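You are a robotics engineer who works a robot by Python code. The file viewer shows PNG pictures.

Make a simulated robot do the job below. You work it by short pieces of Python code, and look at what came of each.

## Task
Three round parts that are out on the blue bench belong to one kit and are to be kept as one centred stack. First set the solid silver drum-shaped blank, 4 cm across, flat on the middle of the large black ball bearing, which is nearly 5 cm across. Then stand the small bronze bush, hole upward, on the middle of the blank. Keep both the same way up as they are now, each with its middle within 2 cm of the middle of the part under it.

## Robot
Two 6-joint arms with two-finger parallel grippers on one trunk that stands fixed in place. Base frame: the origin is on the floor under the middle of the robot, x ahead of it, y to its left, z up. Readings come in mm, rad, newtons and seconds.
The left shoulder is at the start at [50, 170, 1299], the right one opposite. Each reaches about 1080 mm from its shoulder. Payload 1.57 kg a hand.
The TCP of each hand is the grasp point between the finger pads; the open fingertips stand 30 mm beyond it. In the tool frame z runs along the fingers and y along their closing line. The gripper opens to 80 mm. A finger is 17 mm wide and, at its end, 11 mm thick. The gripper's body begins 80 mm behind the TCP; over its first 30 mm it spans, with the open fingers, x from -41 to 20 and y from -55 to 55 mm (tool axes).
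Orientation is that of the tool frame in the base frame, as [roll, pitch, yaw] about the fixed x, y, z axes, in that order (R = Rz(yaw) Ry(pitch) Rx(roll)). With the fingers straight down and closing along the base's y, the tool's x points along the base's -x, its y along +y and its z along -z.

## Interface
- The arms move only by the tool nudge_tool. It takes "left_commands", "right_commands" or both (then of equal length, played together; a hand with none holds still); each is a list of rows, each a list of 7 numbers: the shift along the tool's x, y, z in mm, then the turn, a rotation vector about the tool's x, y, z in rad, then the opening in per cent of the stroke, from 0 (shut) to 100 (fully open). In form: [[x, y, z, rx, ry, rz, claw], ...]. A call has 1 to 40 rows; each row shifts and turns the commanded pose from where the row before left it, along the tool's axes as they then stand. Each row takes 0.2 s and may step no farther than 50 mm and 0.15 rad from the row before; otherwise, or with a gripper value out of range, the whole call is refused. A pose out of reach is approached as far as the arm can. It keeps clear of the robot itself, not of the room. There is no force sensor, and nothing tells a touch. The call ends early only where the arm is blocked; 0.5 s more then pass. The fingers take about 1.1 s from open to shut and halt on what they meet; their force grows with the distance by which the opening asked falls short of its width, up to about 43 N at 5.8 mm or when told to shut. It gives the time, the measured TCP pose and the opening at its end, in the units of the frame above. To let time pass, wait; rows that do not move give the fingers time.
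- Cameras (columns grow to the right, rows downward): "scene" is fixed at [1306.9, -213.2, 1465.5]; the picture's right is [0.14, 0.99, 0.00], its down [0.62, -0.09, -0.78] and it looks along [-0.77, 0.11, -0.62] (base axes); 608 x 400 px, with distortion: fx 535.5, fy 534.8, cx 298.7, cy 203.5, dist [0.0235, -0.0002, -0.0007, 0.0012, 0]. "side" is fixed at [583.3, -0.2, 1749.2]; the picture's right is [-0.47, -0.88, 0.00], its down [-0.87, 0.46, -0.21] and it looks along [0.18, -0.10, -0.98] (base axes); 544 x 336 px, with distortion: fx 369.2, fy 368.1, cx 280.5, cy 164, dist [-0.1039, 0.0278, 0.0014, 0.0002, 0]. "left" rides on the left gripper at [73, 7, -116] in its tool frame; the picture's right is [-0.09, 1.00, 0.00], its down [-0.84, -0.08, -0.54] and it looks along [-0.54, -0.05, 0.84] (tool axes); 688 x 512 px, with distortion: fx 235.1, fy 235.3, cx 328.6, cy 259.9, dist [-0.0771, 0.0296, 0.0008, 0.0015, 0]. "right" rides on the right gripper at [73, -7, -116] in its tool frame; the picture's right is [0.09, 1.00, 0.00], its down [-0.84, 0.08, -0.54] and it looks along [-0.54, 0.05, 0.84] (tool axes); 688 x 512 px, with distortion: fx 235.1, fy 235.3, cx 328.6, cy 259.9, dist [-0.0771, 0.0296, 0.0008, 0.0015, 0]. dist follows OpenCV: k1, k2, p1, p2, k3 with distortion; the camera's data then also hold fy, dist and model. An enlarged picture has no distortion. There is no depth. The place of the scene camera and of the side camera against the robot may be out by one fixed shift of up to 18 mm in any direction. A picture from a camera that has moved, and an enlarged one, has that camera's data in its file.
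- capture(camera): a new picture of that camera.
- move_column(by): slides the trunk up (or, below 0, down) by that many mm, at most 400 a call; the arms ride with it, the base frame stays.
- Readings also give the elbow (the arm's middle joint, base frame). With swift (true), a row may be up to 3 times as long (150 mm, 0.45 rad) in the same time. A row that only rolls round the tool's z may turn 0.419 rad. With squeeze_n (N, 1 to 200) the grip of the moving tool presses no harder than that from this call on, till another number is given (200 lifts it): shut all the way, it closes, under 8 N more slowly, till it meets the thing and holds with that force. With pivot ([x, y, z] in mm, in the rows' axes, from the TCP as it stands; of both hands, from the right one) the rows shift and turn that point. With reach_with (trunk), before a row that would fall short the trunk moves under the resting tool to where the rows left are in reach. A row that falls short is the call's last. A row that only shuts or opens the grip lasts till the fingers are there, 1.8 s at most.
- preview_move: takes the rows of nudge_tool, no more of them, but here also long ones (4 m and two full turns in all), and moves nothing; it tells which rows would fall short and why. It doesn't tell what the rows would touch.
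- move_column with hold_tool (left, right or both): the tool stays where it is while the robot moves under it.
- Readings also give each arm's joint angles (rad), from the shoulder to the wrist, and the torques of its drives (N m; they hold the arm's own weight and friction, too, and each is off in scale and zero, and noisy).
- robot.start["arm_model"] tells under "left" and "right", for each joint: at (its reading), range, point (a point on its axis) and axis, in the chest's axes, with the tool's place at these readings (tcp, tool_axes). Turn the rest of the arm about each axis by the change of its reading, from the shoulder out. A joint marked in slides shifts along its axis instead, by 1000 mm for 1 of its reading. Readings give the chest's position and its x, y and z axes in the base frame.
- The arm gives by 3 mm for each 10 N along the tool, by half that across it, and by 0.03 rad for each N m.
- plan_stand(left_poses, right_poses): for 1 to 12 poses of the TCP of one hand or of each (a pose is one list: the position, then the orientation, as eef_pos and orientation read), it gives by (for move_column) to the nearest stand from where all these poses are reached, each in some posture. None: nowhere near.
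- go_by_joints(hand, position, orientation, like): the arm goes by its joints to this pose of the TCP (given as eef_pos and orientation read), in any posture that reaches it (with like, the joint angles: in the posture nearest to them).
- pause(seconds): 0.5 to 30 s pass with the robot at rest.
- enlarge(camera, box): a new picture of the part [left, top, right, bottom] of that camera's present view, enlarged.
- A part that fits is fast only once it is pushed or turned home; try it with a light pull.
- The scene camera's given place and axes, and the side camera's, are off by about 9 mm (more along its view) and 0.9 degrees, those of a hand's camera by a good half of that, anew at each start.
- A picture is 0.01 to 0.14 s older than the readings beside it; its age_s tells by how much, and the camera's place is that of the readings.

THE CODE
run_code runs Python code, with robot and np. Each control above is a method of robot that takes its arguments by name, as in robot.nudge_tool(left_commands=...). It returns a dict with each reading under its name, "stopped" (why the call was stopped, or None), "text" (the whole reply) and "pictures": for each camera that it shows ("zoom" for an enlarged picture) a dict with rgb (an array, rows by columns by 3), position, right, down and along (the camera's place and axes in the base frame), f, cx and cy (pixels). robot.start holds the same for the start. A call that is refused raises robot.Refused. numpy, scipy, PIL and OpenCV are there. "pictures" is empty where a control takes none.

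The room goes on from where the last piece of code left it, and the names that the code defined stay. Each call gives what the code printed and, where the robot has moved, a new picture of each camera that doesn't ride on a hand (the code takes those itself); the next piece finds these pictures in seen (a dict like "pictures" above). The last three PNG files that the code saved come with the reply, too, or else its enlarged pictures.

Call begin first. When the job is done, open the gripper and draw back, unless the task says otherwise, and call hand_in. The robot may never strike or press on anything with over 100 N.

Request:
begin()

```text
The code runs in /workdir/runs/start0.
time: 0.0
left_eef_pos: [793.2, 169.2, 1078.1]
left_orientation: [3.14, -0.001, -3.142]
left_opening: 80.3
left_joint angles: [0.0, 0.0, 0.162, 0.18, 0.0, -1.571, 0.0]
left_joint torques: [-0.04, 0.11, -0.2, 0.16, 0.01, 0.01, 0.03]
left_elbow: [690.6, 170.0, 1299.8]
right_eef_pos: [631.5, -457.1, 1078.2]
right_orientation: [-3.141, 0.0, 3.141]
right_opening: 80.0
right_joint angles: [0.459, 0.0, 0.124, 0.124, 0.0, -1.571, -0.459]
right_joint torques: [0.14, 0.04, 0.16, -0.23, -0.02, -0.02, 0.01]
right_elbow: [541.5, -411.0, 1298.0]
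trunk travel left (down, up): [-804.0, 166.0]
chest position: [0.3, -1.4, 1299.6]
chest axes: [[1.0, -0.0002, -0.0007], [0.0002, 1.0, 0.0004], [0.0007, -0.0004, 1.0]]
at 0 s; pictures: scene, side
```

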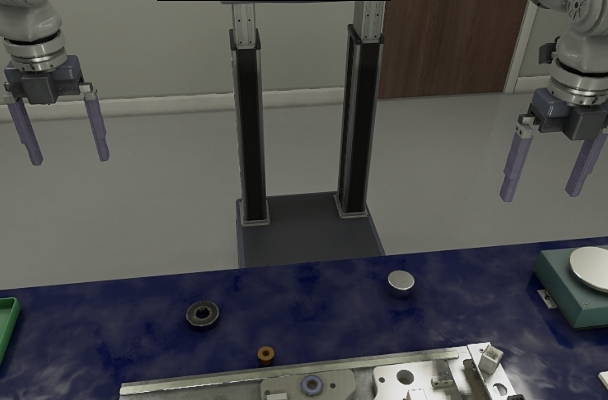

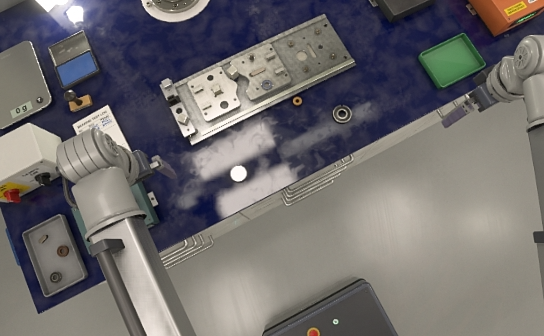

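```python
import cv2
from PIL import Image
print({k:v for k,v in robot.start.items() if k not in('pictures','text')})
for k,p in robot.start['pictures'].items():
    print(k,{a:b for a,b in p.items() if a!='rgb'})
def sv(p,n,s=1):
    im=Image.fromarray(p['rgb'])
    if s!=1: im=im.resize((int(im.width*s),int(im.height*s)),Image.LANCZOS)
    im.save(n)
z1=robot.enlarge(camera='scene',box=[160,240,440,400])['pictures']['zoom']
z2=robot.enlarge(camera='side',box=[200,60,380,200])['pictures']['zoom']
sv(z1,'z1.png');sv(z2,'z2.png')
for z in(z1,z2): print({a:b for a,b in z.items() if a!='rgb'},z['rgb'].shape)
l=robot.capture(camera='left')['pictures']['left'];r=robot.capture(camera='right')['pictures']['right']
Image.fromarray(np.hstack([l['rgb'],r['rgb']])).save('lr.png')
print({a:b for a,b in l.items() if a!='rgb'})
```

```text
{'stopped': None, 'time': 0.0, 'left_eef_pos': [793.2, 169.2, 1078.1], 'left_orientation': [3.14, -0.001, -3.142], 'left_opening': 80.3, 'left_joint angles': [0.0, 0.0, 0.162, 0.18, 0.0, -1.571, 0.0], 'left_joint torques': [-0.04, 0.11, -0.2, 0.16, 0.01, 0.01, 0.03], 'left_elbow': [690.6, 170.0, 1299.8], 'right_eef_pos': [631.5, -457.1, 1078.2], 'right_orientation': [-3.141, 0.0, 3.141], 'right_opening': 80.0, 'right_joint angles': [0.459, 0.0, 0.124, 0.124, 0.0, -1.571, -0.459], 'right_joint torques': [0.14, 0.04, 0.16, -0.23, -0.02, -0.02, 0.01], 'right_elbow': [541.5, -411.0, 1298.0], 'trunk travel left (down, up)': [-804.0, 166.0], 'chest position': [0.3, -1.4, 1299.6], 'chest axes': [[1.0, -0.0002, -0.0007], [0.0002, 1.0, 0.0004], [0.0007, -0.0004, 1.0]], 'arm_model': {'left': {'at': [0.0, 0.0, 0.16214, 0.18029, 0.0, -1.5708, 0.0], 'range': [[-1.8675, 1.8675], [0.0, 0.0], [0.0, 0.24435], [0.0, 0.24435], [-2.86234, 2.86234], [-2.00713, 2.00713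], [-3.00197, 3.00197]], 'point': [[49.1, 170.5, -109.4], [49.1, 170.5, 0.6], [491.3, 170.5, 1.0], [691.6, 170.5, 1.1], [691.6, 170.5, 1.1], [791.6, 170.5, 1.2], [791.7, 170.5, -63.8]], 'axis': [[-0.0007, 0.0004, 1.0], [0.0, 0.0, 0.0], [1.0, 0.0, 0.0007], [1.0, 0.0, 0.0007], [-1.0, 0.0, -0.0007], [0.0, -1.0, 0.0004], [-0.0007, 0.0004, 1.0]], 'slides': [False, False, True, True, False, False, False], 'tcp': [791.8, 170.4, -218.8], 'tool_axes': [[-1.0, 0.0, -0.0007], [0.0, 1.0, -0.0004], [0.0007, -0.0004, -1.0]]}, 'right': {'at': [0.4585, 0.0, 0.12427, 0.12409, 0.00017, -1.57045, -0.45832], 'range': [[-1.8675, 1.8675], [0.0, 0.0], [0.0, 0.24435], [0.0, 0.24435], [-2.86234, 2.86234], [-2.00713, 2.00713], [-3.00197, 3.00197]], 'point': [[49.1, -169.5, -109.2], [49.1, -169.5, 0.8], [411.5, -348.4, 1.1], [540.8, -412.2, 1.2], [540.8, -412.2, 1.2], [630.5, -456.4, 1.3], [630.5, -456.5, -63.7]], 'axis': [[0.0007, -0.0004, -1.0], [0.0, 0.0, 0.0], [0.8967, -0.4426, 0.0008], [0.8967, -0.4426, 0.0008], [0.8967, -0.4426, 0.0008], [-0.4426, -0.8967, -0.0001], [0.0011, -0.0005, -1.0]], 'slides': [False, False, True, True, False, False, False], 'tcp': [630.7, -456.5, -218.7], 'tool_axes': [[-1.0, 0.0001, -0.0011], [0.0001, 1.0, -0.0005], [0.0011, -0.0005, -1.0]]}}}
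scene {'position': array([1306.9, -213.2, 1465.5]), 'right': array([0.137 , 0.9906, 0.    ]), 'down': array([ 0.6172, -0.0854, -0.7822]), 'along': array([-0.7748,  0.1072, -0.623 ]), 'f': 535.5, 'cx': 298.7, 'cy': 203.5, 'fy': 534.8, 'dist': array([ 0.0235, -0.0002, -0.0007,  0.0012,  0.    ]), 'model': 'radial', 'age_s': 0.04}
right {'position': array([ 559. , -463.9, 1195.4]), 'right': array([-9.250e-02,  9.957e-01,  5.000e-04]), 'down': array([0.8376, 0.0776, 0.5407]), 'along': array([ 0.5383,  0.0504, -0.8411]), 'f': 235.1, 'cx': 328.6, 'cy': 259.9, 'fy': 235.3, 'dist': array([-0.0771,  0.0296,  0.0008,  0.0015,  0.    ]), 'model': 'radial', 'age_s': 0.032}
left {'position': array([ 721.3,  177.8, 1194. ]), 'right': array([9.070e-02, 9.959e-01, 1.000e-04]), 'down': array([ 0.8374, -0.0762,  0.5412]), 'along': array([ 0.5389, -0.0491, -0.8409]), 'f': 235.1, 'cx': 328.6, 'cy': 259.9, 'fy': 235.3, 'dist': array([-0.0771,  0.0296,  0.0008,  0.0015,  0.    ]), 'model': 'radial', 'age_s': 0.047}
side {'position': array([ 5.8330e+02, -2.0000e-01,  1.7492e+03]), 'right': array([-0.4668, -0.8844,  0.    ]), 'down': array([-0.8652,  0.4566, -0.2073]), 'along': array([ 0.1834, -0.0968, -0.9783]), 'f': 369.2, 'cx': 280.5, 'cy': 164.0, 'fy': 368.1, 'dist': array([-0.1039,  0.0278,  0.0014,  0.0002,  0.    ]), 'model': 'radial', 'age_s': 0.047}
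{'position': array([1306.9, -213.2, 1465.5]), 'right': array([0.137 , 0.9906, 0.    ]), 'down': array([ 0.6172, -0.0854, -0.7822]), 'along': array([-0.7748,  0.1072, -0.623 ]), 'f': 1164.7, 'cx': 301.4, 'cy': -44.2, 'age_s': 0.04} (397, 608, 3)
{'position': array([ 5.8330e+02, -2.0000e-01,  1.7492e+03]), 'right': array([-0.4668, -0.8844,  0.    ]), 'down': array([-0.8652,  0.4566, -0.2073]), 'along': array([ 0.1834, -0.0968, -0.9783]), 'f': 862.3, 'cx': 249.2, 'cy': 247.7, 'age_s': 0.047} (333, 544, 3)
{'position': array([ 721.3,  177.8, 1194. ]), 'right': array([9.070e-02, 9.959e-01, 1.000e-04]), 'down': array([ 0.8374, -0.0762,  0.5412]), 'along': array([ 0.5389, -0.0491, -0.8409]), 'f': 235.1, 'cx': 328.6, 'cy': 259.9, 'fy': 235.3, 'dist': array([-0.0771,  0.0296,  0.0008,  0.0015,  0.    ]), 'model': 'radial', 'age_s': 0.047}
at 0 s; pictures: z1.png, z2.png, lr.png
```

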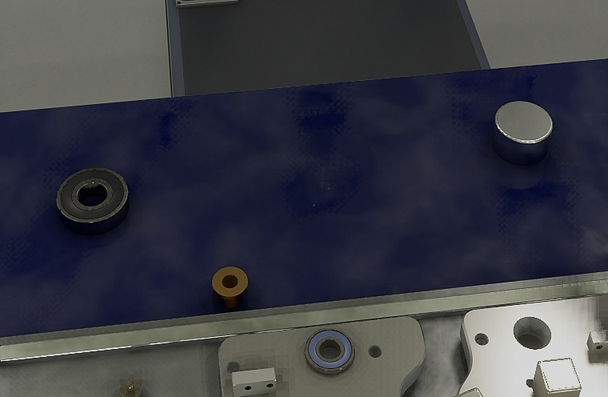

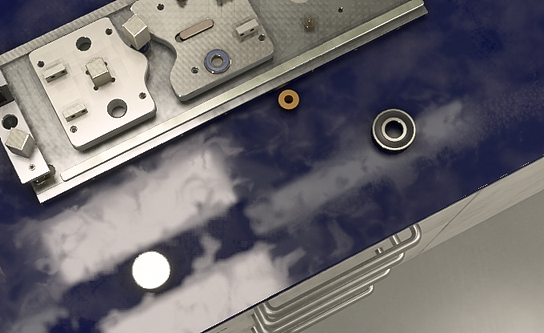

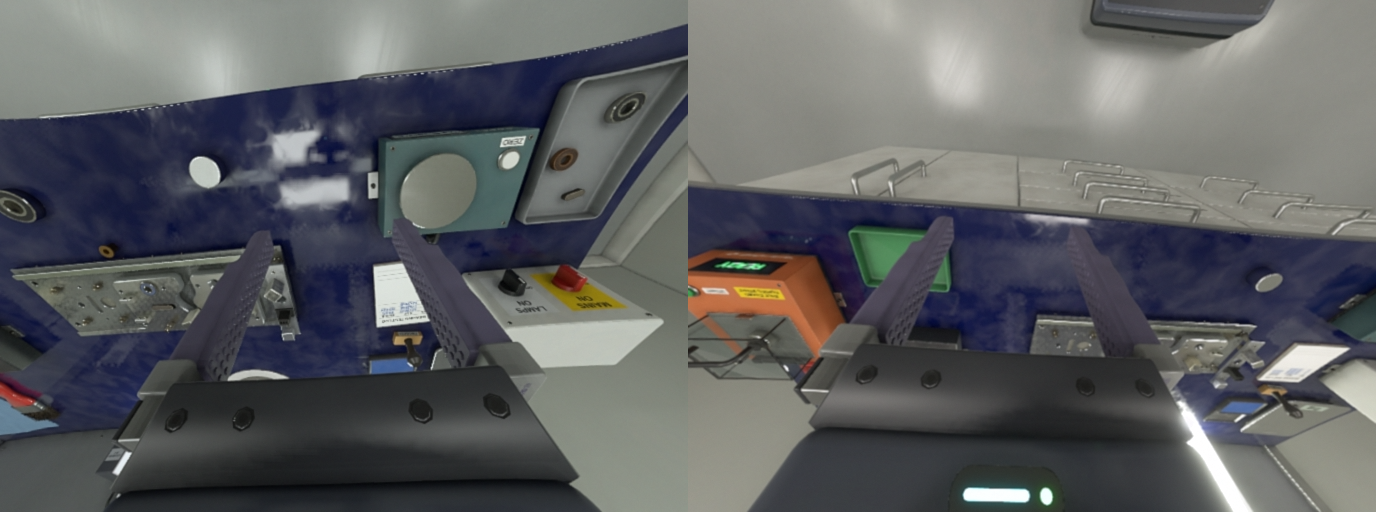

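```python
def ray(p,u,v):
    fy=p.get('fy',p['f'])
    if p.get('dist') is not None:
        K=np.array([[p['f'],0,p['cx']],[0,fy,p['cy']],[0,0,1.]])
        x,y=cv2.undistortPointsIter(np.array([[[u,v]]],float),K,np.array(p['dist'],float),None,None,(3,100,1e-9))[0,0]
    else: x,y=(u-p['cx'])/p['f'],(v-p['cy'])/fy
    d=np.array(p['along'])+x*np.array(p['right'])+y*np.array(p['down'])
    return np.array(p['position'],float),d/np.linalg.norm(d)
def tri(rs):
    A=np.zeros((3,3));b=np.zeros(3)
    for o,d in rs:
        M=np.eye(3)-np.outer(d,d);A+=M;b+=M@o
    X=np.linalg.solve(A,b)
    return X.round(1),[round(float(np.linalg.norm(np.cross(X-o,d))),1) for o,d in rs]
def atz(p,u,v,z):
    o,d=ray(p,u,v);return (o+d*(z-o[2])/d[2])
def proj(p,X):
    X=np.atleast_2d(X)-p['position'];c=np.stack([X@p['right'],X@p['down'],X@p['along']],1)
    K=np.array([[p['f'],0,p['cx']],[0,p.get('fy',p['f']),p['cy']],[0,0,1.]])
    return cv2.projectPoints(c.astype(float),np.zeros(3),np.zeros(3),K,np.array(p.get('dist',np.zeros(5)),float))[0][:,0]
for n,a,b,c in[('blank',(523.5,121),(151,270),(205,171.5)),('bearing',(92,192),(394,129),(14,205)),('bush',(229.5,282),(288.5,99),(106,250.5))]:
    print(n,tri([ray(z1,*a),ray(z2,*b)]),tri([ray(z1,*a),ray(z2,*b),ray(l,*c)]))
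a=robot.enlarge(camera='scene',box=[175,285,295,380])['pictures']['zoom'];sv(a,'a.png',1.5)
b=robot.enlarge(camera='scene',box=[355,250,455,316])['pictures']['zoom'];sv(b,'b.png',1.5)
sv(robot.start['pictures']['side'],'c.png',2.5)
for dz in(20,50,200):
    print(robot.preview_move(left_commands=[[0,0,dz,0,0,0,100]])['text'])
```

```text
blank (array([774.1,  14.7, 874.3]), [0.9, 0.9]) (array([773.2,  12.8, 877.1]), [3.6, 1.0, 4.3])
bearing (array([ 791.3, -283.1,  869. ]), [2.6, 2.6]) (array([ 790.9, -283.4,  873.7]), [5.2, 1.3, 4.2])
bush (array([ 874.2, -199.5,  869.6]), [2.1, 2.1]) (array([ 873.9, -200.5,  874.7]), [4.8, 1.7, 4.2])
left hand would fall short: row 1 (row 1: the arm can't take that pose from this posture; short by 20.0 mm and 0.0 rad; no clear posture reaches the last pose from here; with reach_with the robot looks for a place from which the rows are in reach)
left hand would fall short: row 1 (row 1: the arm can't take that pose from this posture; short by 49.0 mm and 0.0 rad; the last pose is in reach with the trunk moved by -50.0 mm; with reach_with the robot looks for a place from which the rows are in reach)
left hand would fall short: row 1 (row 1: the arm can't take that pose from this posture; short by 199.0 mm and 0.0 rad; the last pose is in reach with the trunk moved by -200.0 mm; with reach_with the robot looks for a place from which the rows are in reach)
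at 0 s; pictures: scene, side, a.png, b.png, c.png
```

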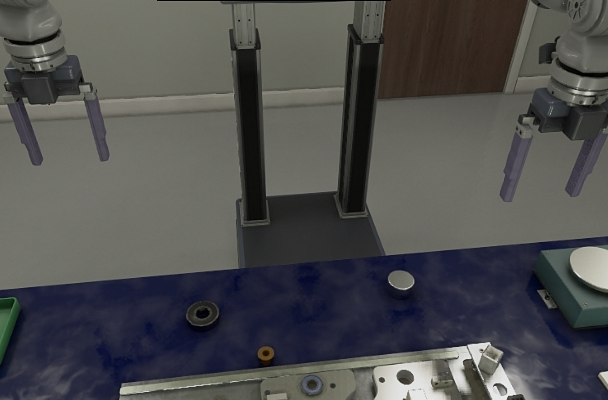

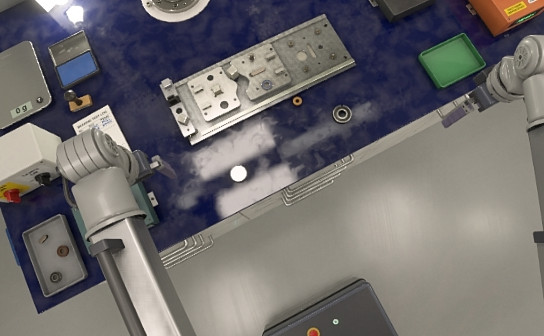

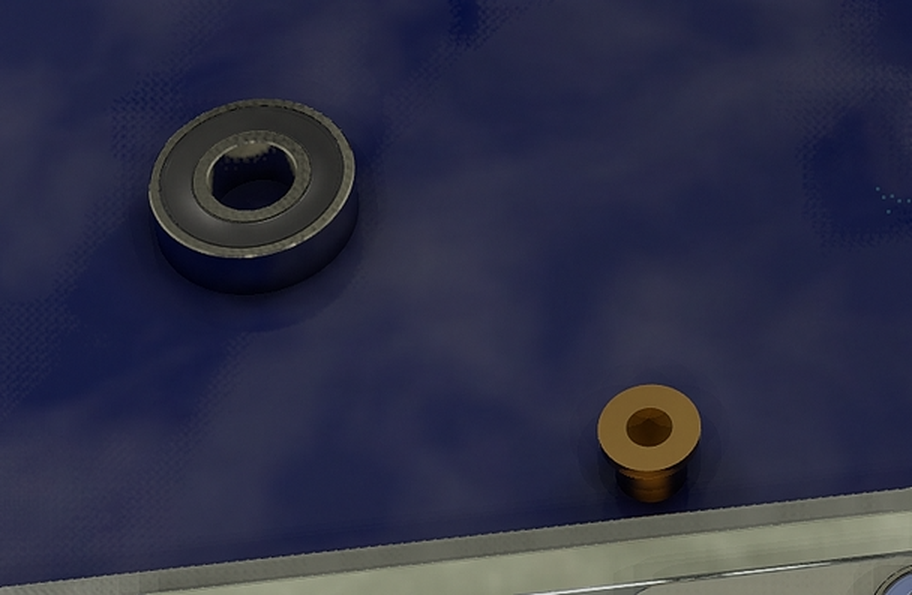

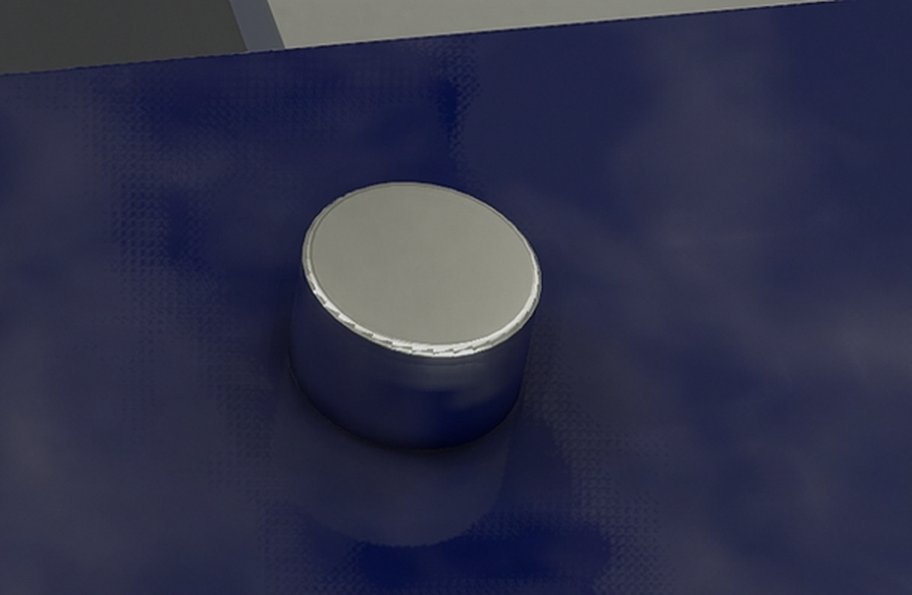

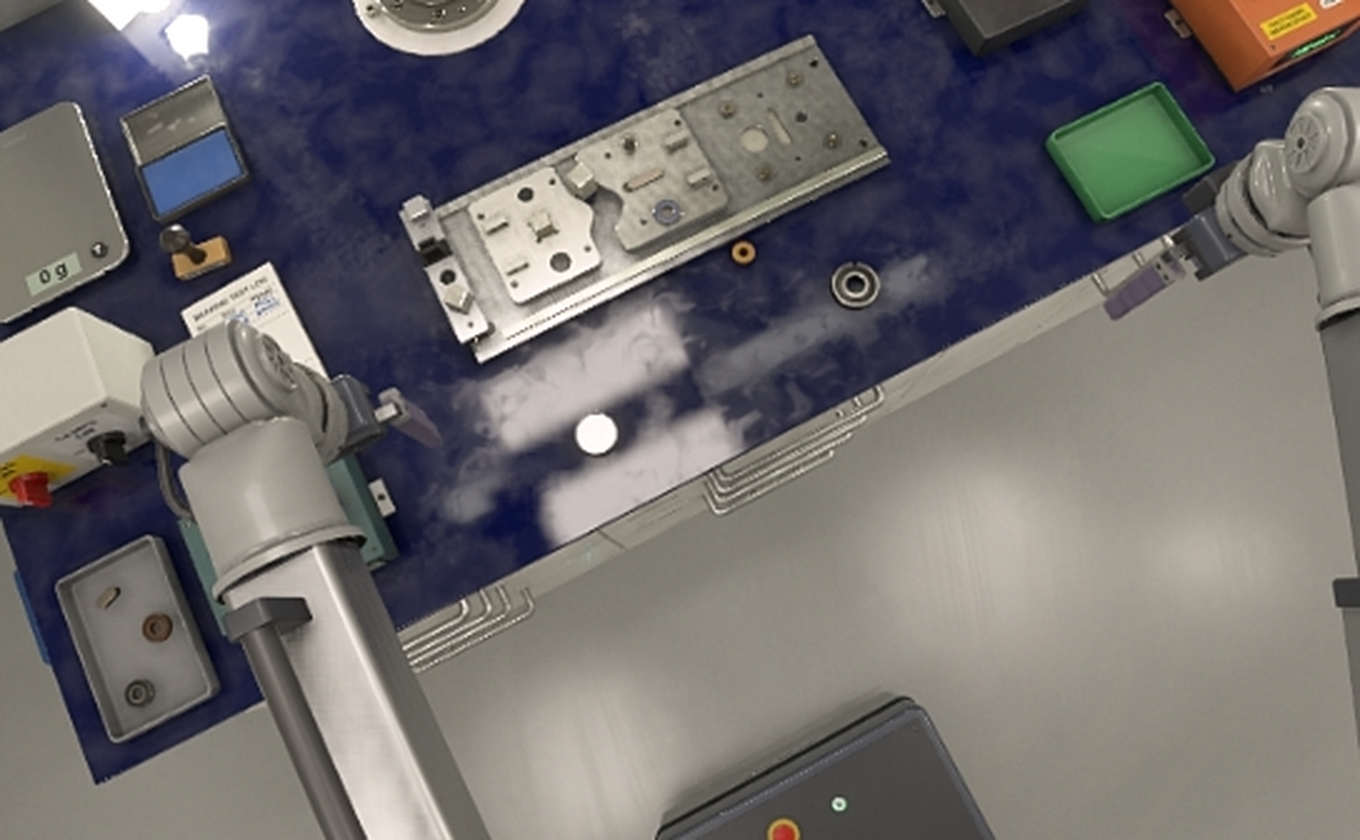

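```python
from scipy.spatial.transform import Rotation as Ro
S=dict(robot.start)
def upd(r):
    for k,v in r.items():
        if k not in('pictures','text'): S[k]=v
    return r
def pose(h): return np.array(S[h+'_eef_pos'],float),Ro.from_euler('xyz',S[h+'_orientation'])
def Rd(yaw=0): return Ro.from_euler('xyz',[np.pi,0,np.pi+yaw])
G={'left':100,'right':100}
def show():
    print('t',S['time'],'stop',S['stopped'],'L',S['left_eef_pos'],'R',S['right_eef_pos'],S['right_orientation'],'open',S['right_opening'],'tq',S['right_joint torques'])
def rows_to(h,xy,yaw=0,step=30,g=None):
    p,R=pose(h);T=np.array([xy[0],xy[1],p[2]]);Rt=Rd(yaw)
    rv=(R.inv()*Rt).as_rotvec()
    n=max(1,int(np.ceil(max(np.linalg.norm(T-p)/step,np.linalg.norm(rv)/0.12))))
    rows=[];Rc=R
    for i in range(n):
        rows.append([*map(float,Rc.inv().apply((T-p)/n)),*map(float,rv/n),G[h] if g is None else g]);Rc=Rc*Ro.from_rotvec(rv/n)
    return rows
def goxy(h,xy,yaw=0,step=30,**k):
    r=upd(robot.nudge_tool(**{h+'_commands':rows_to(h,xy,yaw,step)},**k));show();return r
def goz(z):
    r=upd(robot.move_column(by=float(z-S['right_eef_pos'][2])));show();return r
def cap(c='right'):
    return upd(robot.capture(camera=c))['pictures'][c]
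def zoom(c,box): return robot.enlarge(camera=c,box=[int(round(x)) for x in box])['pictures']['zoom']
print(robot.preview_move(left_commands=rows_to('left',(500,330)))['text'])
r=goxy('left',(500,330));print(r['text'])
print(robot.preview_move(right_commands=rows_to('right',(780,-283)))['text'])
r=goxy('right',(780,-283))
p1=cap();sv(p1,'a.png',1.5)
```

```text
every row is in reach
t 2.9 stop None L [500.8, 331.4, 1078.6] R [629.9, -457.1, 1079.2] [-3.141, 0.0, 3.141] open 80.0 tq [-0.03, 0.02, -0.05, -0.03, -0.03, 0.02, 0.01]
time: 2.9
left_eef_pos: [500.8, 331.4, 1078.6]
left_orientation: [-3.141, 0.001, -3.142]
left_opening: 80.3
left_joint angles: [0.344, 0.0, 0.031, 0.047, 0.002, -1.571, -0.346]
left_joint torques: [-0.56, 0.11, 0.66, 0.57, -0.07, -0.08, 0.07]
left_elbow: [404.0, 297.8, 1300.8]
right_eef_pos: [629.9, -457.1, 1079.2]
right_orientation: [-3.141, 0.0, 3.141]
right_opening: 80.0
right_joint angles: [0.459, 0.0, 0.124, 0.124, 0.0, -1.571, -0.459]
right_joint torques: [-0.03, 0.02, -0.05, -0.03, -0.03, 0.02, 0.01]
right_elbow: [541.5, -411.0, 1298.0]
left joints allow a turn about the tool's z of: [2.618, -3.316]
trunk travel left (down, up): [-804.0, 166.0]
chest position: [0.3, -0.1, 1298.5]
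chest axes: [[1.0, -0.0001, -0.0002], [0.0001, 1.0, 0.0001], [0.0002, -0.0001, 1.0]]
every row is in reach
t 5.2 stop None L [501.1, 331.4, 1078.5] R [782.6, -281.0, 1078.5] [-3.141, -0.002, 3.141] open 80.0 tq [0.54, 0.04, -0.17, -0.14, 0.08, 0.07, -0.04]
at 5 s; pictures: scene, side, a.png
```

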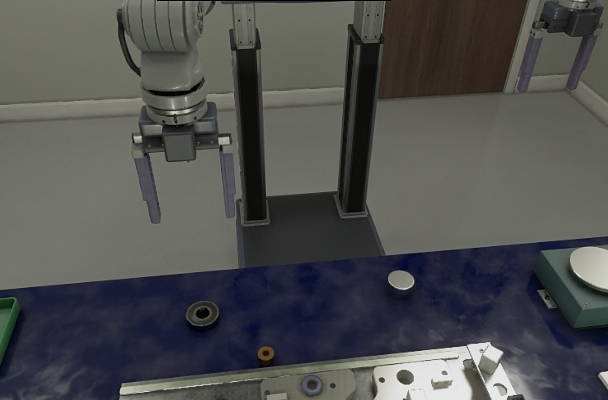

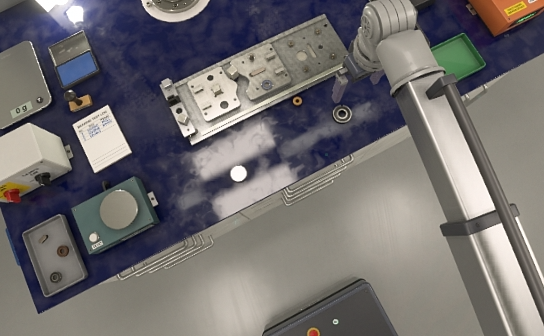

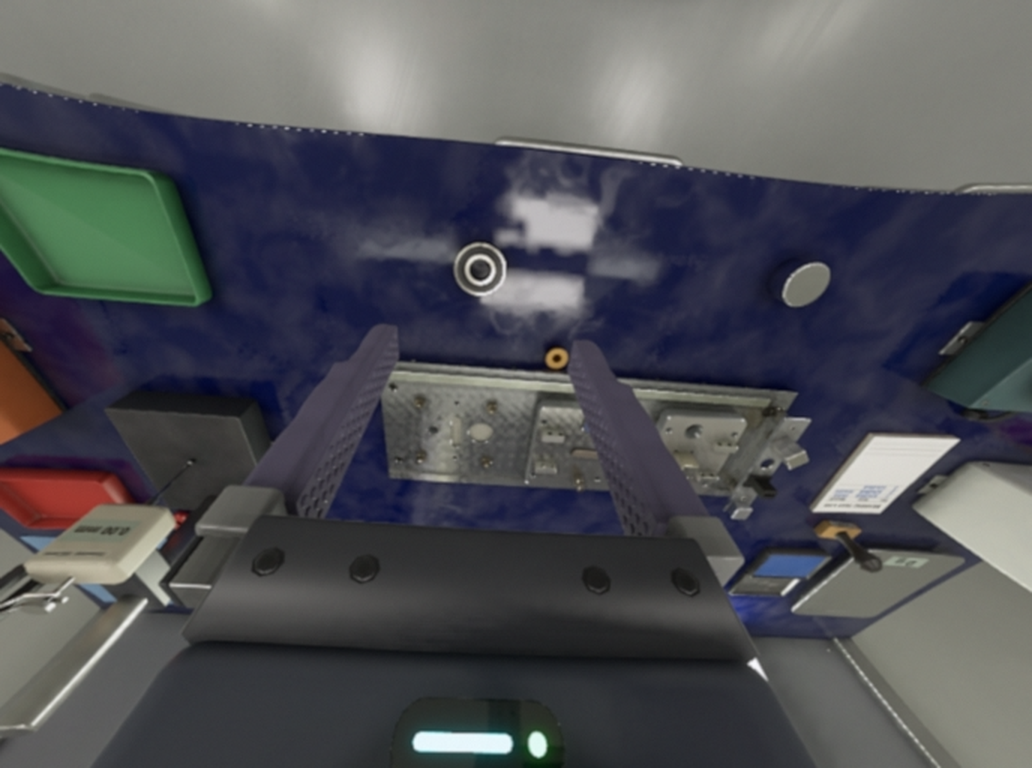

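```python
r=goz(970);print(r['text'])
p2=cap();q2=zoom('right',[260,150,440,310]);sv(q2,'a.png',1.3)
goxy('right',(800,-190))
p3=cap();sv(p3,'b.png',1.5)
goxy('right',(774,14))
p4=cap();sv(p4,'c.png',1.5)
```

```text
t 7.0 stop None L [502.1, 330.8, 970.4] R [780.6, -282.0, 969.5] [-3.141, 0.0, 3.141] open 80.0 tq [0.38, 0.04, 0.07, 0.17, -0.01, -0.01, 0.01]
time: 7.0
left_eef_pos: [502.1, 330.8, 970.4]
left_orientation: [3.14, -0.002, -3.142]
left_opening: 80.3
left_joint angles: [0.342, 0.0, 0.031, 0.047, 0.0, -1.571, -0.342]
left_joint torques: [0.45, 0.11, -0.29, -0.24, 0.03, 0.02, -0.01]
left_elbow: [407.4, 300.9, 1191.7]
right_eef_pos: [780.6, -282.0, 969.5]
right_orientation: [-3.141, 0.0, 3.141]
right_opening: 80.0
right_joint angles: [0.154, 0.0, 0.169, 0.169, 0.0, -1.571, -0.154]
right_joint torques: [0.38, 0.04, 0.07, 0.17, -0.01, -0.01, 0.01]
right_elbow: [682.0, -268.0, 1191.1]
trunk travel left (down, up): [-696.0, 274.0]
chest position: [-0.2, -0.7, 1189.6]
chest axes: [[1.0, 0.0, -0.0005], [0.0, 1.0, 0.0], [0.0005, 0.0, 1.0]]
t 9.0 stop None L [501.9, 331.2, 970.3] R [800.0, -191.1, 969.5] [-3.141, 0.0, 3.141] open 80.0 tq [0.41, 0.03, -0.18, -0.14, 0.02, -0.02, -0.02]
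t 11.0 stop None L [501.9, 331.3, 970.2] R [774.4, 15.0, 968.9] [-3.139, 0.0, 3.141] open 80.0 tq [0.47, 0.02, -0.28, -0.19, 0.09, 0.04, -0.04]
at 11 s; pictures: scene, side, a.png, b.png, c.png
```

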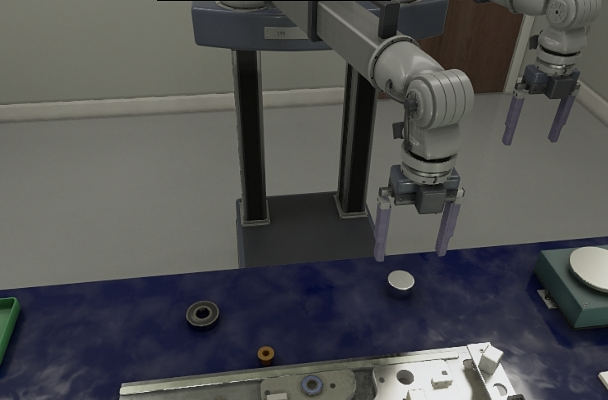

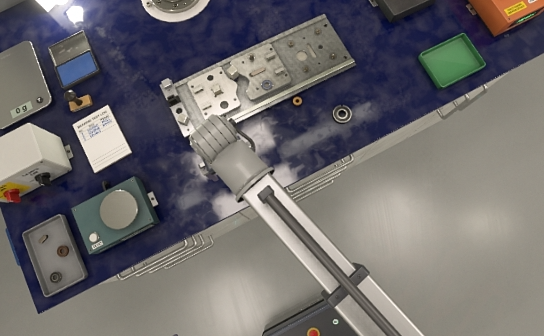

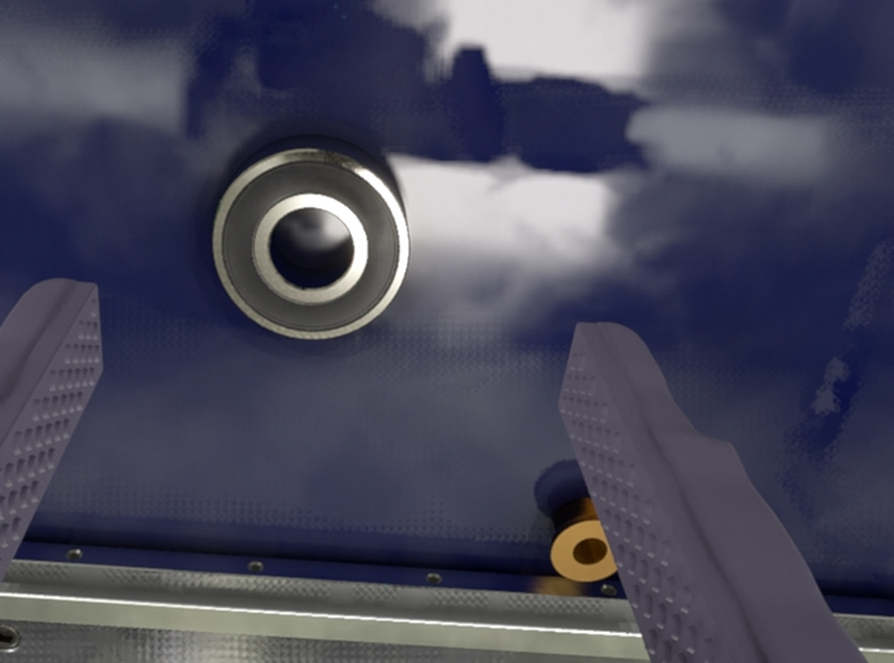

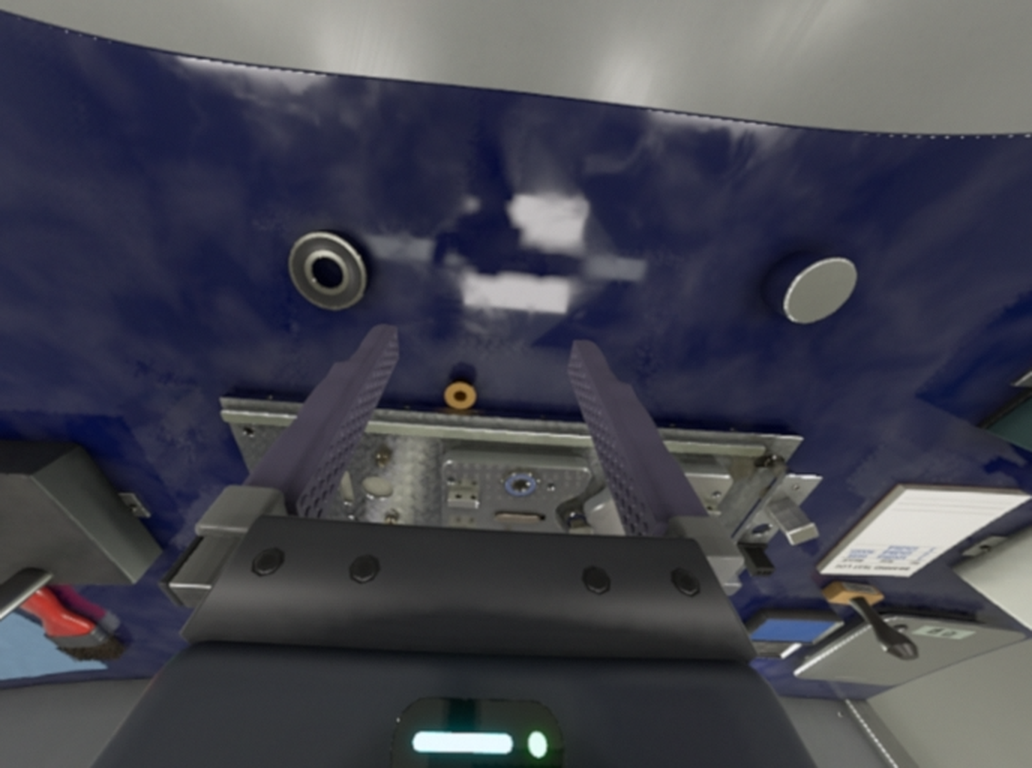

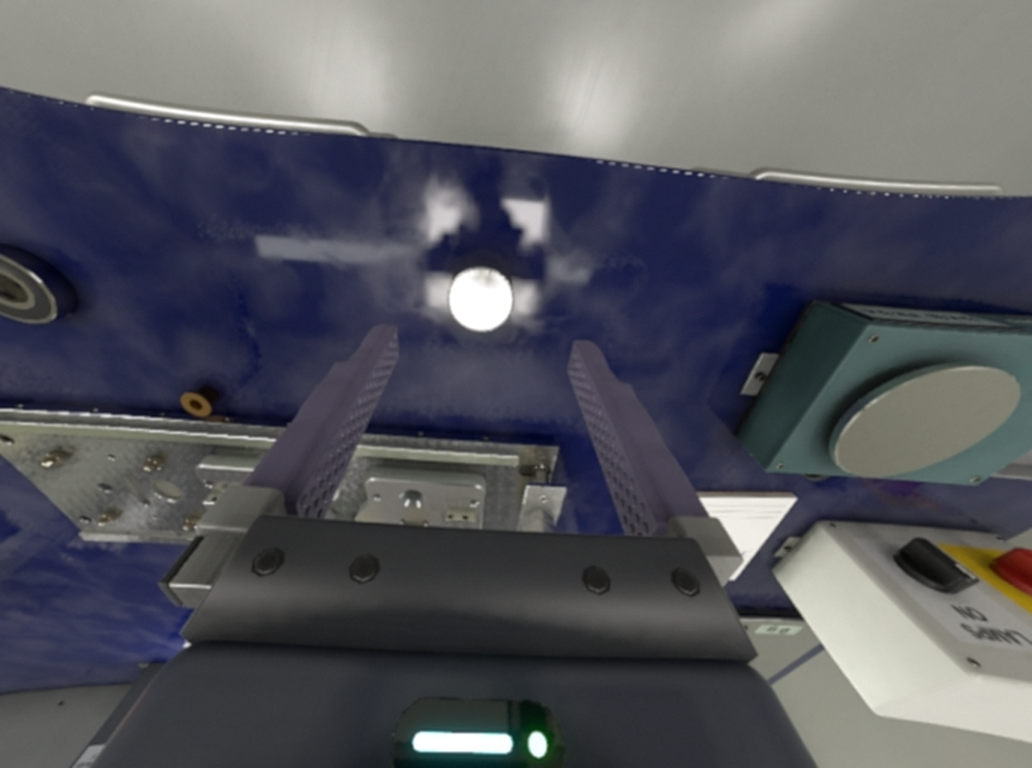

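```python
def s(p,u,v,k): return ray(p,(u+.5)/k-.5,(v+.5)/k-.5)
BL=[s(p1,806,284,1.5),s(p3,820,290,1.5),s(p4,481,299,1.5)]
BE=[s(p1,480.5,269.5,1.5),s(q2,311,248,1.3),s(p3,327,272,1.5)]
BU=[s(p1,557,358,1.5),s(q2,589,551,1.3),s(p3,460,396,1.5),s(p4,196,404.5,1.5)]
for n,x in(('blank',BL),('bearing',BE),('bush',BU)): print(n,tri(x))
def sz(p,u,v,k,z):
    o,d=s(p,u,v,k);return o+d*(z-o[2])/d[2]
zb=tri(BL)[0][2];print('blank d',np.linalg.norm(sz(p4,449,298,1.5,zb)-sz(p4,513,301,1.5,zb)))
zb=tri(BE)[0][2];print('bear d',np.linalg.norm(sz(q2,213,243,1.3,zb)-sz(q2,410,250,1.3,zb)))
zb=tri(BU)[0][2];print('bush d',np.linalg.norm(sz(p3,444,395,1.5,zb)-sz(p3,476,397,1.5,zb)))
# fingertip check of camera calibration
p,R=pose('right')
for y in(-40,40):
    for x in(-8.5,8.5): print(x,y,proj(p4,p+R.apply([x,y,30]))*1.5)
# heights from the scene zooms (a: bearing+bush, b: blank)
def height(p,top,bot,k,ztop):
    T=sz(p,*top,k,ztop);o,d=s(p,*bot,k)
    t=((T-o)[:2]@d[:2])/(d[:2]@d[:2]);return T,(o+t*d)
print(height(b,(430,357),(420,450),1.5,874))
print(height(a,(240,259),(246,294),1.5,867))
print('scene diam blank',np.linalg.norm(sz(b,303,256,1.5,874)-sz(b,541,276,1.5,874)))
print('bush top',sz(a,649,428,1.5,871),np.linalg.norm(sz(a,598,430,1.5,871)-sz(a,701,424,1.5,871)))
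q4=zoom('right',[260,150,400,260]);sv(q4,'a.png',1.3)
z=zoom('scene',[240,335,295,380]);sv(z,'b.png',1.5)
```

```text
blank (array([768.1,   6.5, 880.6]), [1.0, 0.4, 0.8])
bearing (array([ 788.2, -293.2,  871.9]), [0.7, 0.4, 0.4])
bush (array([ 871. , -208.1,  872.7]), [1.4, 0.1, 0.4, 1.1])
blank d 38.34415413193299
bear d 46.309858847878246
bush d 23.413998464937414
-8.5 -40 [[408.20514135 361.15932493]]
8.5 -40 [[406.9874275  327.89861133]]
-8.5 40 [[574.07300503 374.51897332]]
8.5 40 [[581.95457258 342.77617468]]
(array([794.0768826 ,  11.33512999, 874.        ]), array([794.48753755,  12.26840802, 851.59709656]))
(array([ 815.85005927, -283.21153866,  867.        ]), array([ 815.85766069, -283.26481247,  854.74655773]))
scene diam blank 39.32548947412302
bush top [ 875.60715938 -197.40299267  871.        ] 21.62725658360498
at 11 s; pictures: a.png, b.png
```

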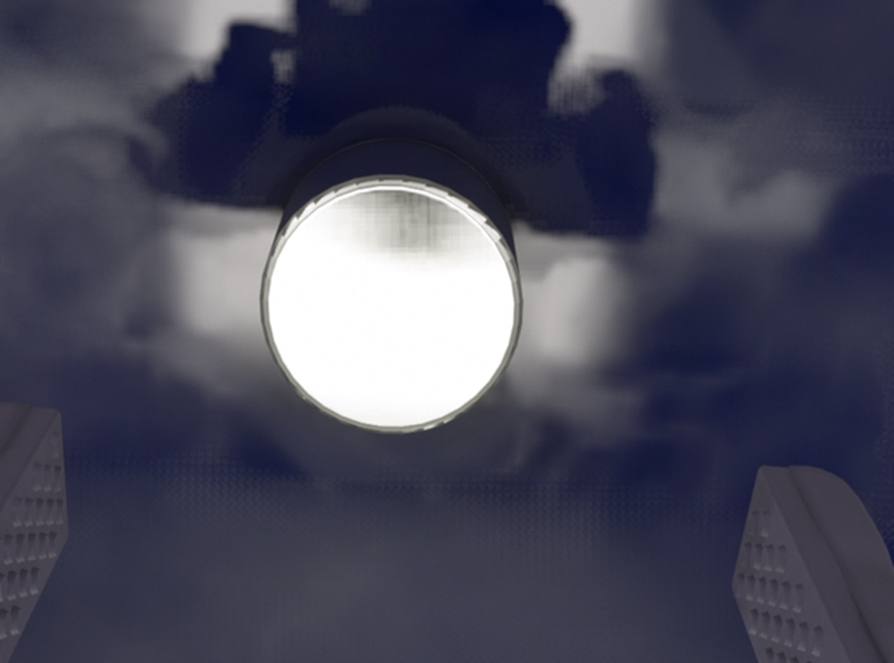

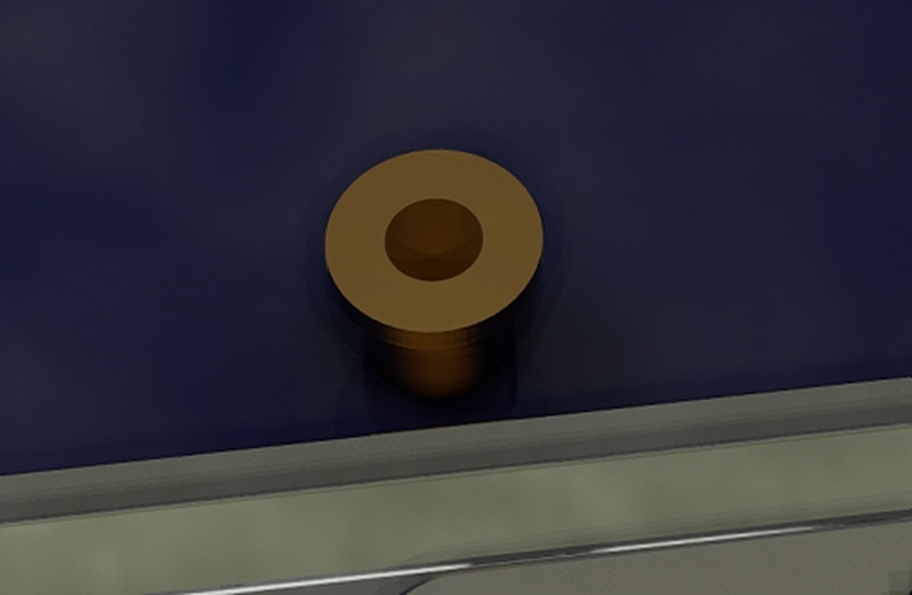

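```python
goxy('right',(769.5,11))
goz(920)
p5=cap();q5=zoom('right',[240,170,420,310]);sv(q5,'a.png',1.3)
z=zoom('scene',[350,220,460,320]);sv(z,'b.png',1.5)
```

```text
t 11.8 stop None L [501.5, 331.1, 969.4] R [768.7, 11.8, 969.2] [-3.141, 0.0, 3.141] open 80.0 tq [-0.43, 0.02, 0.22, 0.26, -0.03, -0.07, 0.03]
t 13.0 stop None L [500.8, 330.6, 922.2] R [768.0, 10.8, 921.7] [-3.141, -0.002, 3.141] open 80.0 tq [0.02, 0.04, -0.18, 0.0, 0.0, 0.0, 0.01]
at 13 s; pictures: scene, side, a.png, b.png
```

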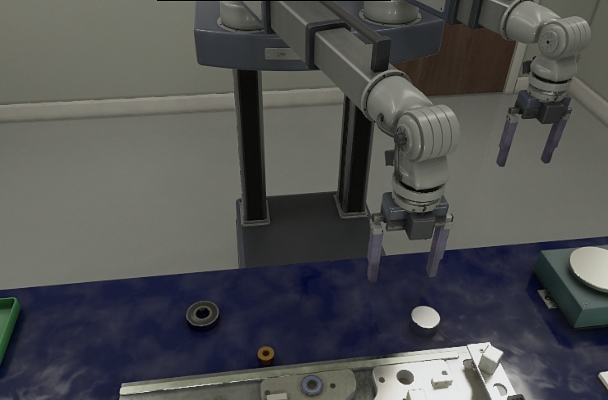

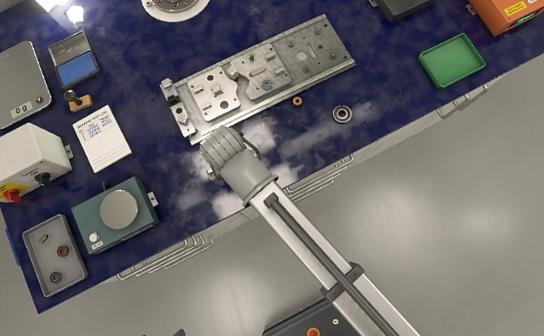

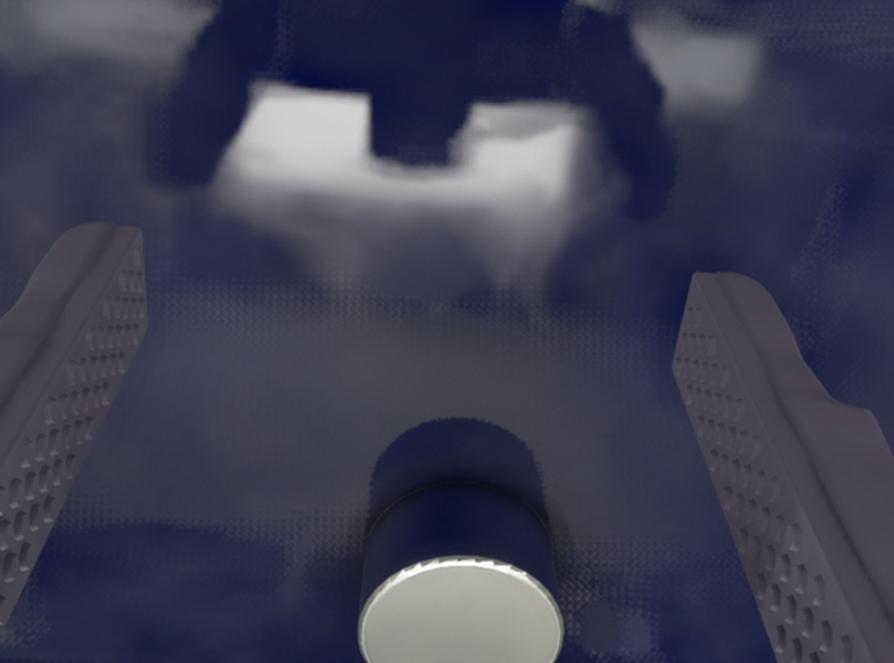

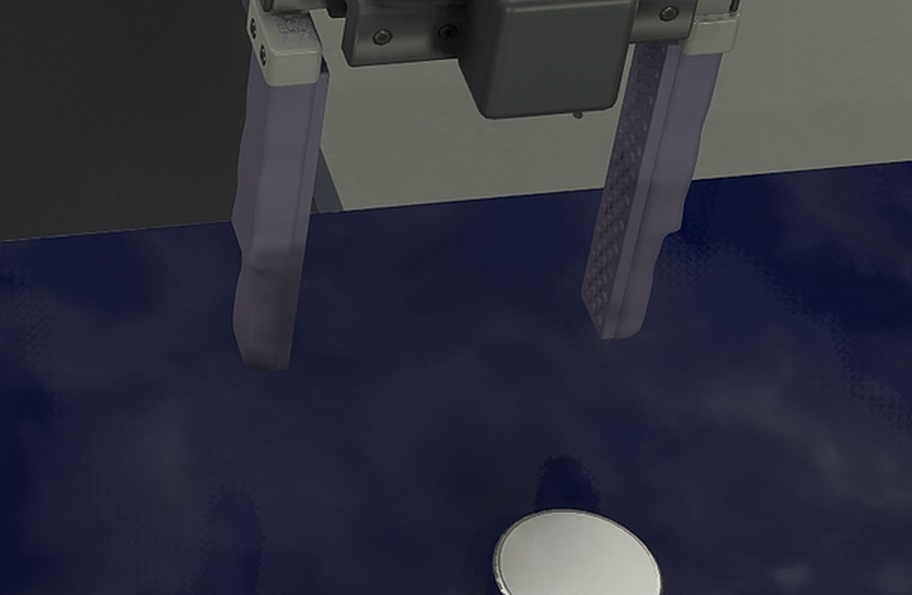

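```python
s0=cap('scene')
upd(robot.pause(seconds=2));s1=cap('scene')
d=np.abs(cv2.GaussianBlur(s0['rgb'].astype(float),(5,5),0)-cv2.GaussianBlur(s1['rgb'].astype(float),(5,5),0)).max(2)
print('change over 2 s near blank',d[295:340,400:450].max())
d0=np.abs(cv2.GaussianBlur(robot.start['pictures']['scene']['rgb'].astype(float),(5,5),0)-cv2.GaussianBlur(s1['rgb'].astype(float),(5,5),0)).max(2)
Image.fromarray(np.clip(d0*4,0,255).astype(np.uint8)).resize((912,600)).save('c.png')
p6=cap();sv(p6,'a.png',1.5)
b2=zoom('scene',[375,280,475,346]);sv(b2,'b.png',1.5)
```

```text
change over 2 s near blank 2.24609375
at 15 s; pictures: scene, side, c.png, a.png, b.png
```

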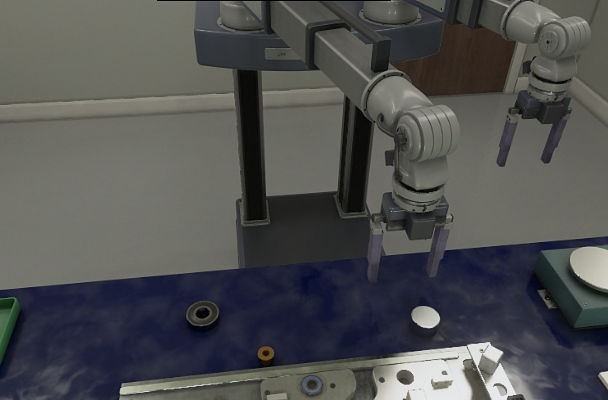

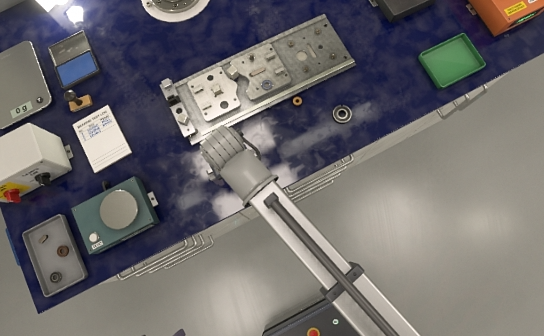

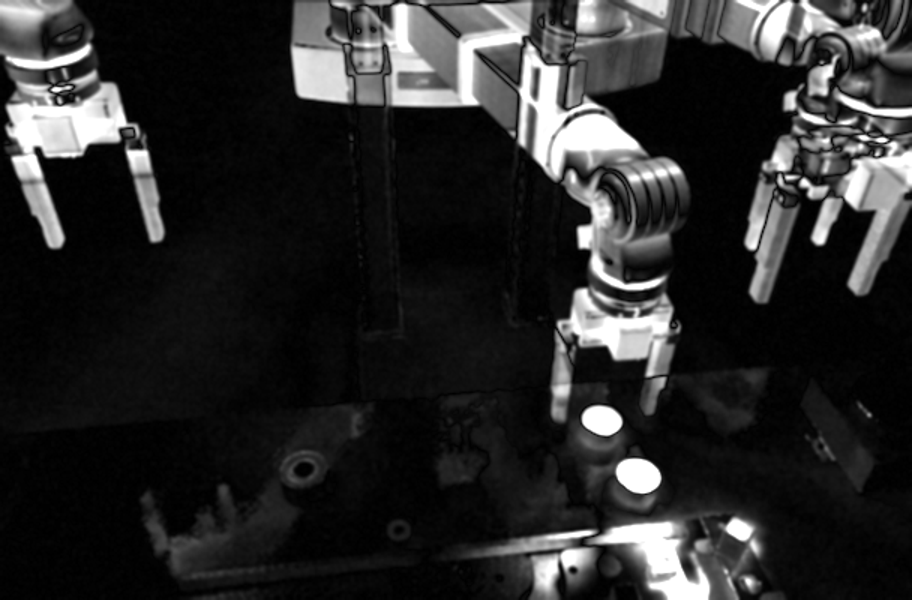

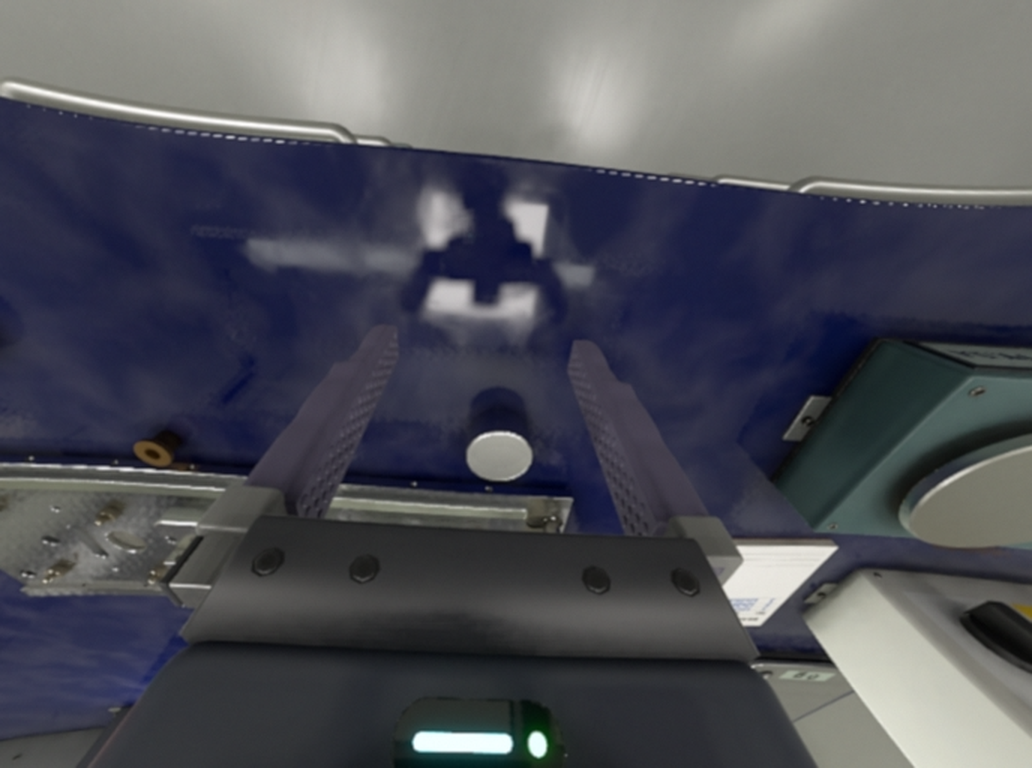

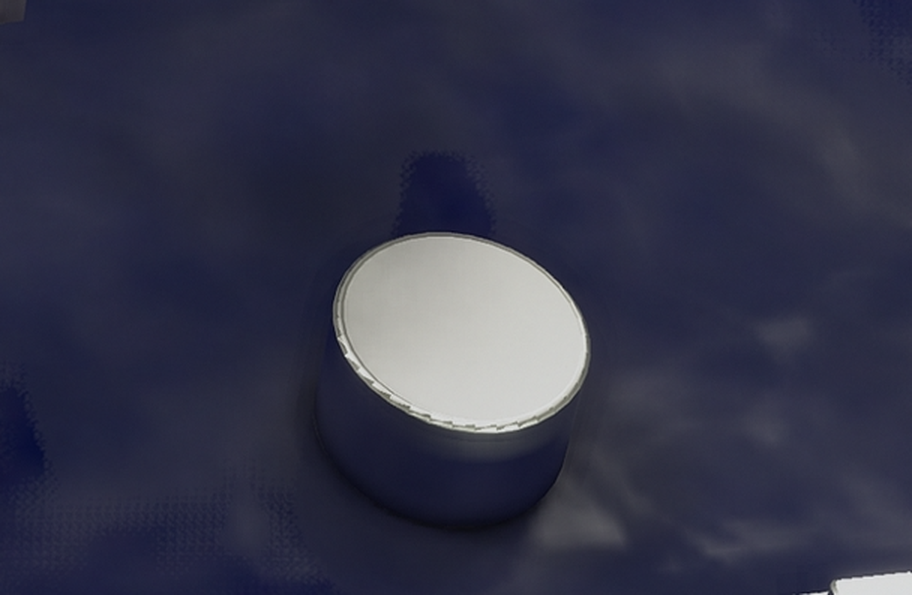

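```python
from scipy.optimize import least_squares
p,R=pose('right')
tips=[((8.5,-40,30),(141,229)),((-8.5,-40,30),(148,328)),((8.5,40,30),(694,273)),((-8.5,40,30),(672,370))]
for t,uv in tips:
    X=sz(q5,*uv,1.3,p[2]-30);print(t,R.inv().apply(X-p).round(1))
print('new, hand',sz(p6,499.5,456,1.5,880.5))
old=sz(b,422,268,1.5,880.5);new=sz(b2,462,331,1.5,880.5);print('scene old,new,shift',old,new,new-old)
```

```text
(8.5, -40, 30) [  8.1 -44.4  30. ]
(-8.5, -40, 30) [ -7.8 -44.2  30. ]
(8.5, 40, 30) [ 8.5 35.8 30. ]
(-8.5, 40, 30) [-7.9 35.9 30. ]
new, hand [843.56150884  20.94403272 880.5       ]
scene old,new,shift [780.50142495  13.17629669 880.5       ] [852.61290477  26.63611635 880.5       ] [72.11147981 13.45981966  0.        ]
at 15 s; pictures: none, as the robot has not moved
```

```python
goxy('right',(843,25),step=20)
p7=cap();q7=zoom('right',[240,170,420,310]);sv(q7,'a.png',1.3)
z=zoom('scene',[370,250,490,350]);sv(z,'b.png',1.5)
```

```text
t 16.1 stop None L [501.2, 330.6, 922.0] R [844.1, 24.4, 920.4] [3.141, -0.003, -3.141] open 80.0 tq [-0.3, 0.04, -0.69, -0.51, 0.01, 0.06, 0.03]
at 16 s; pictures: scene, side, a.png, b.png
```

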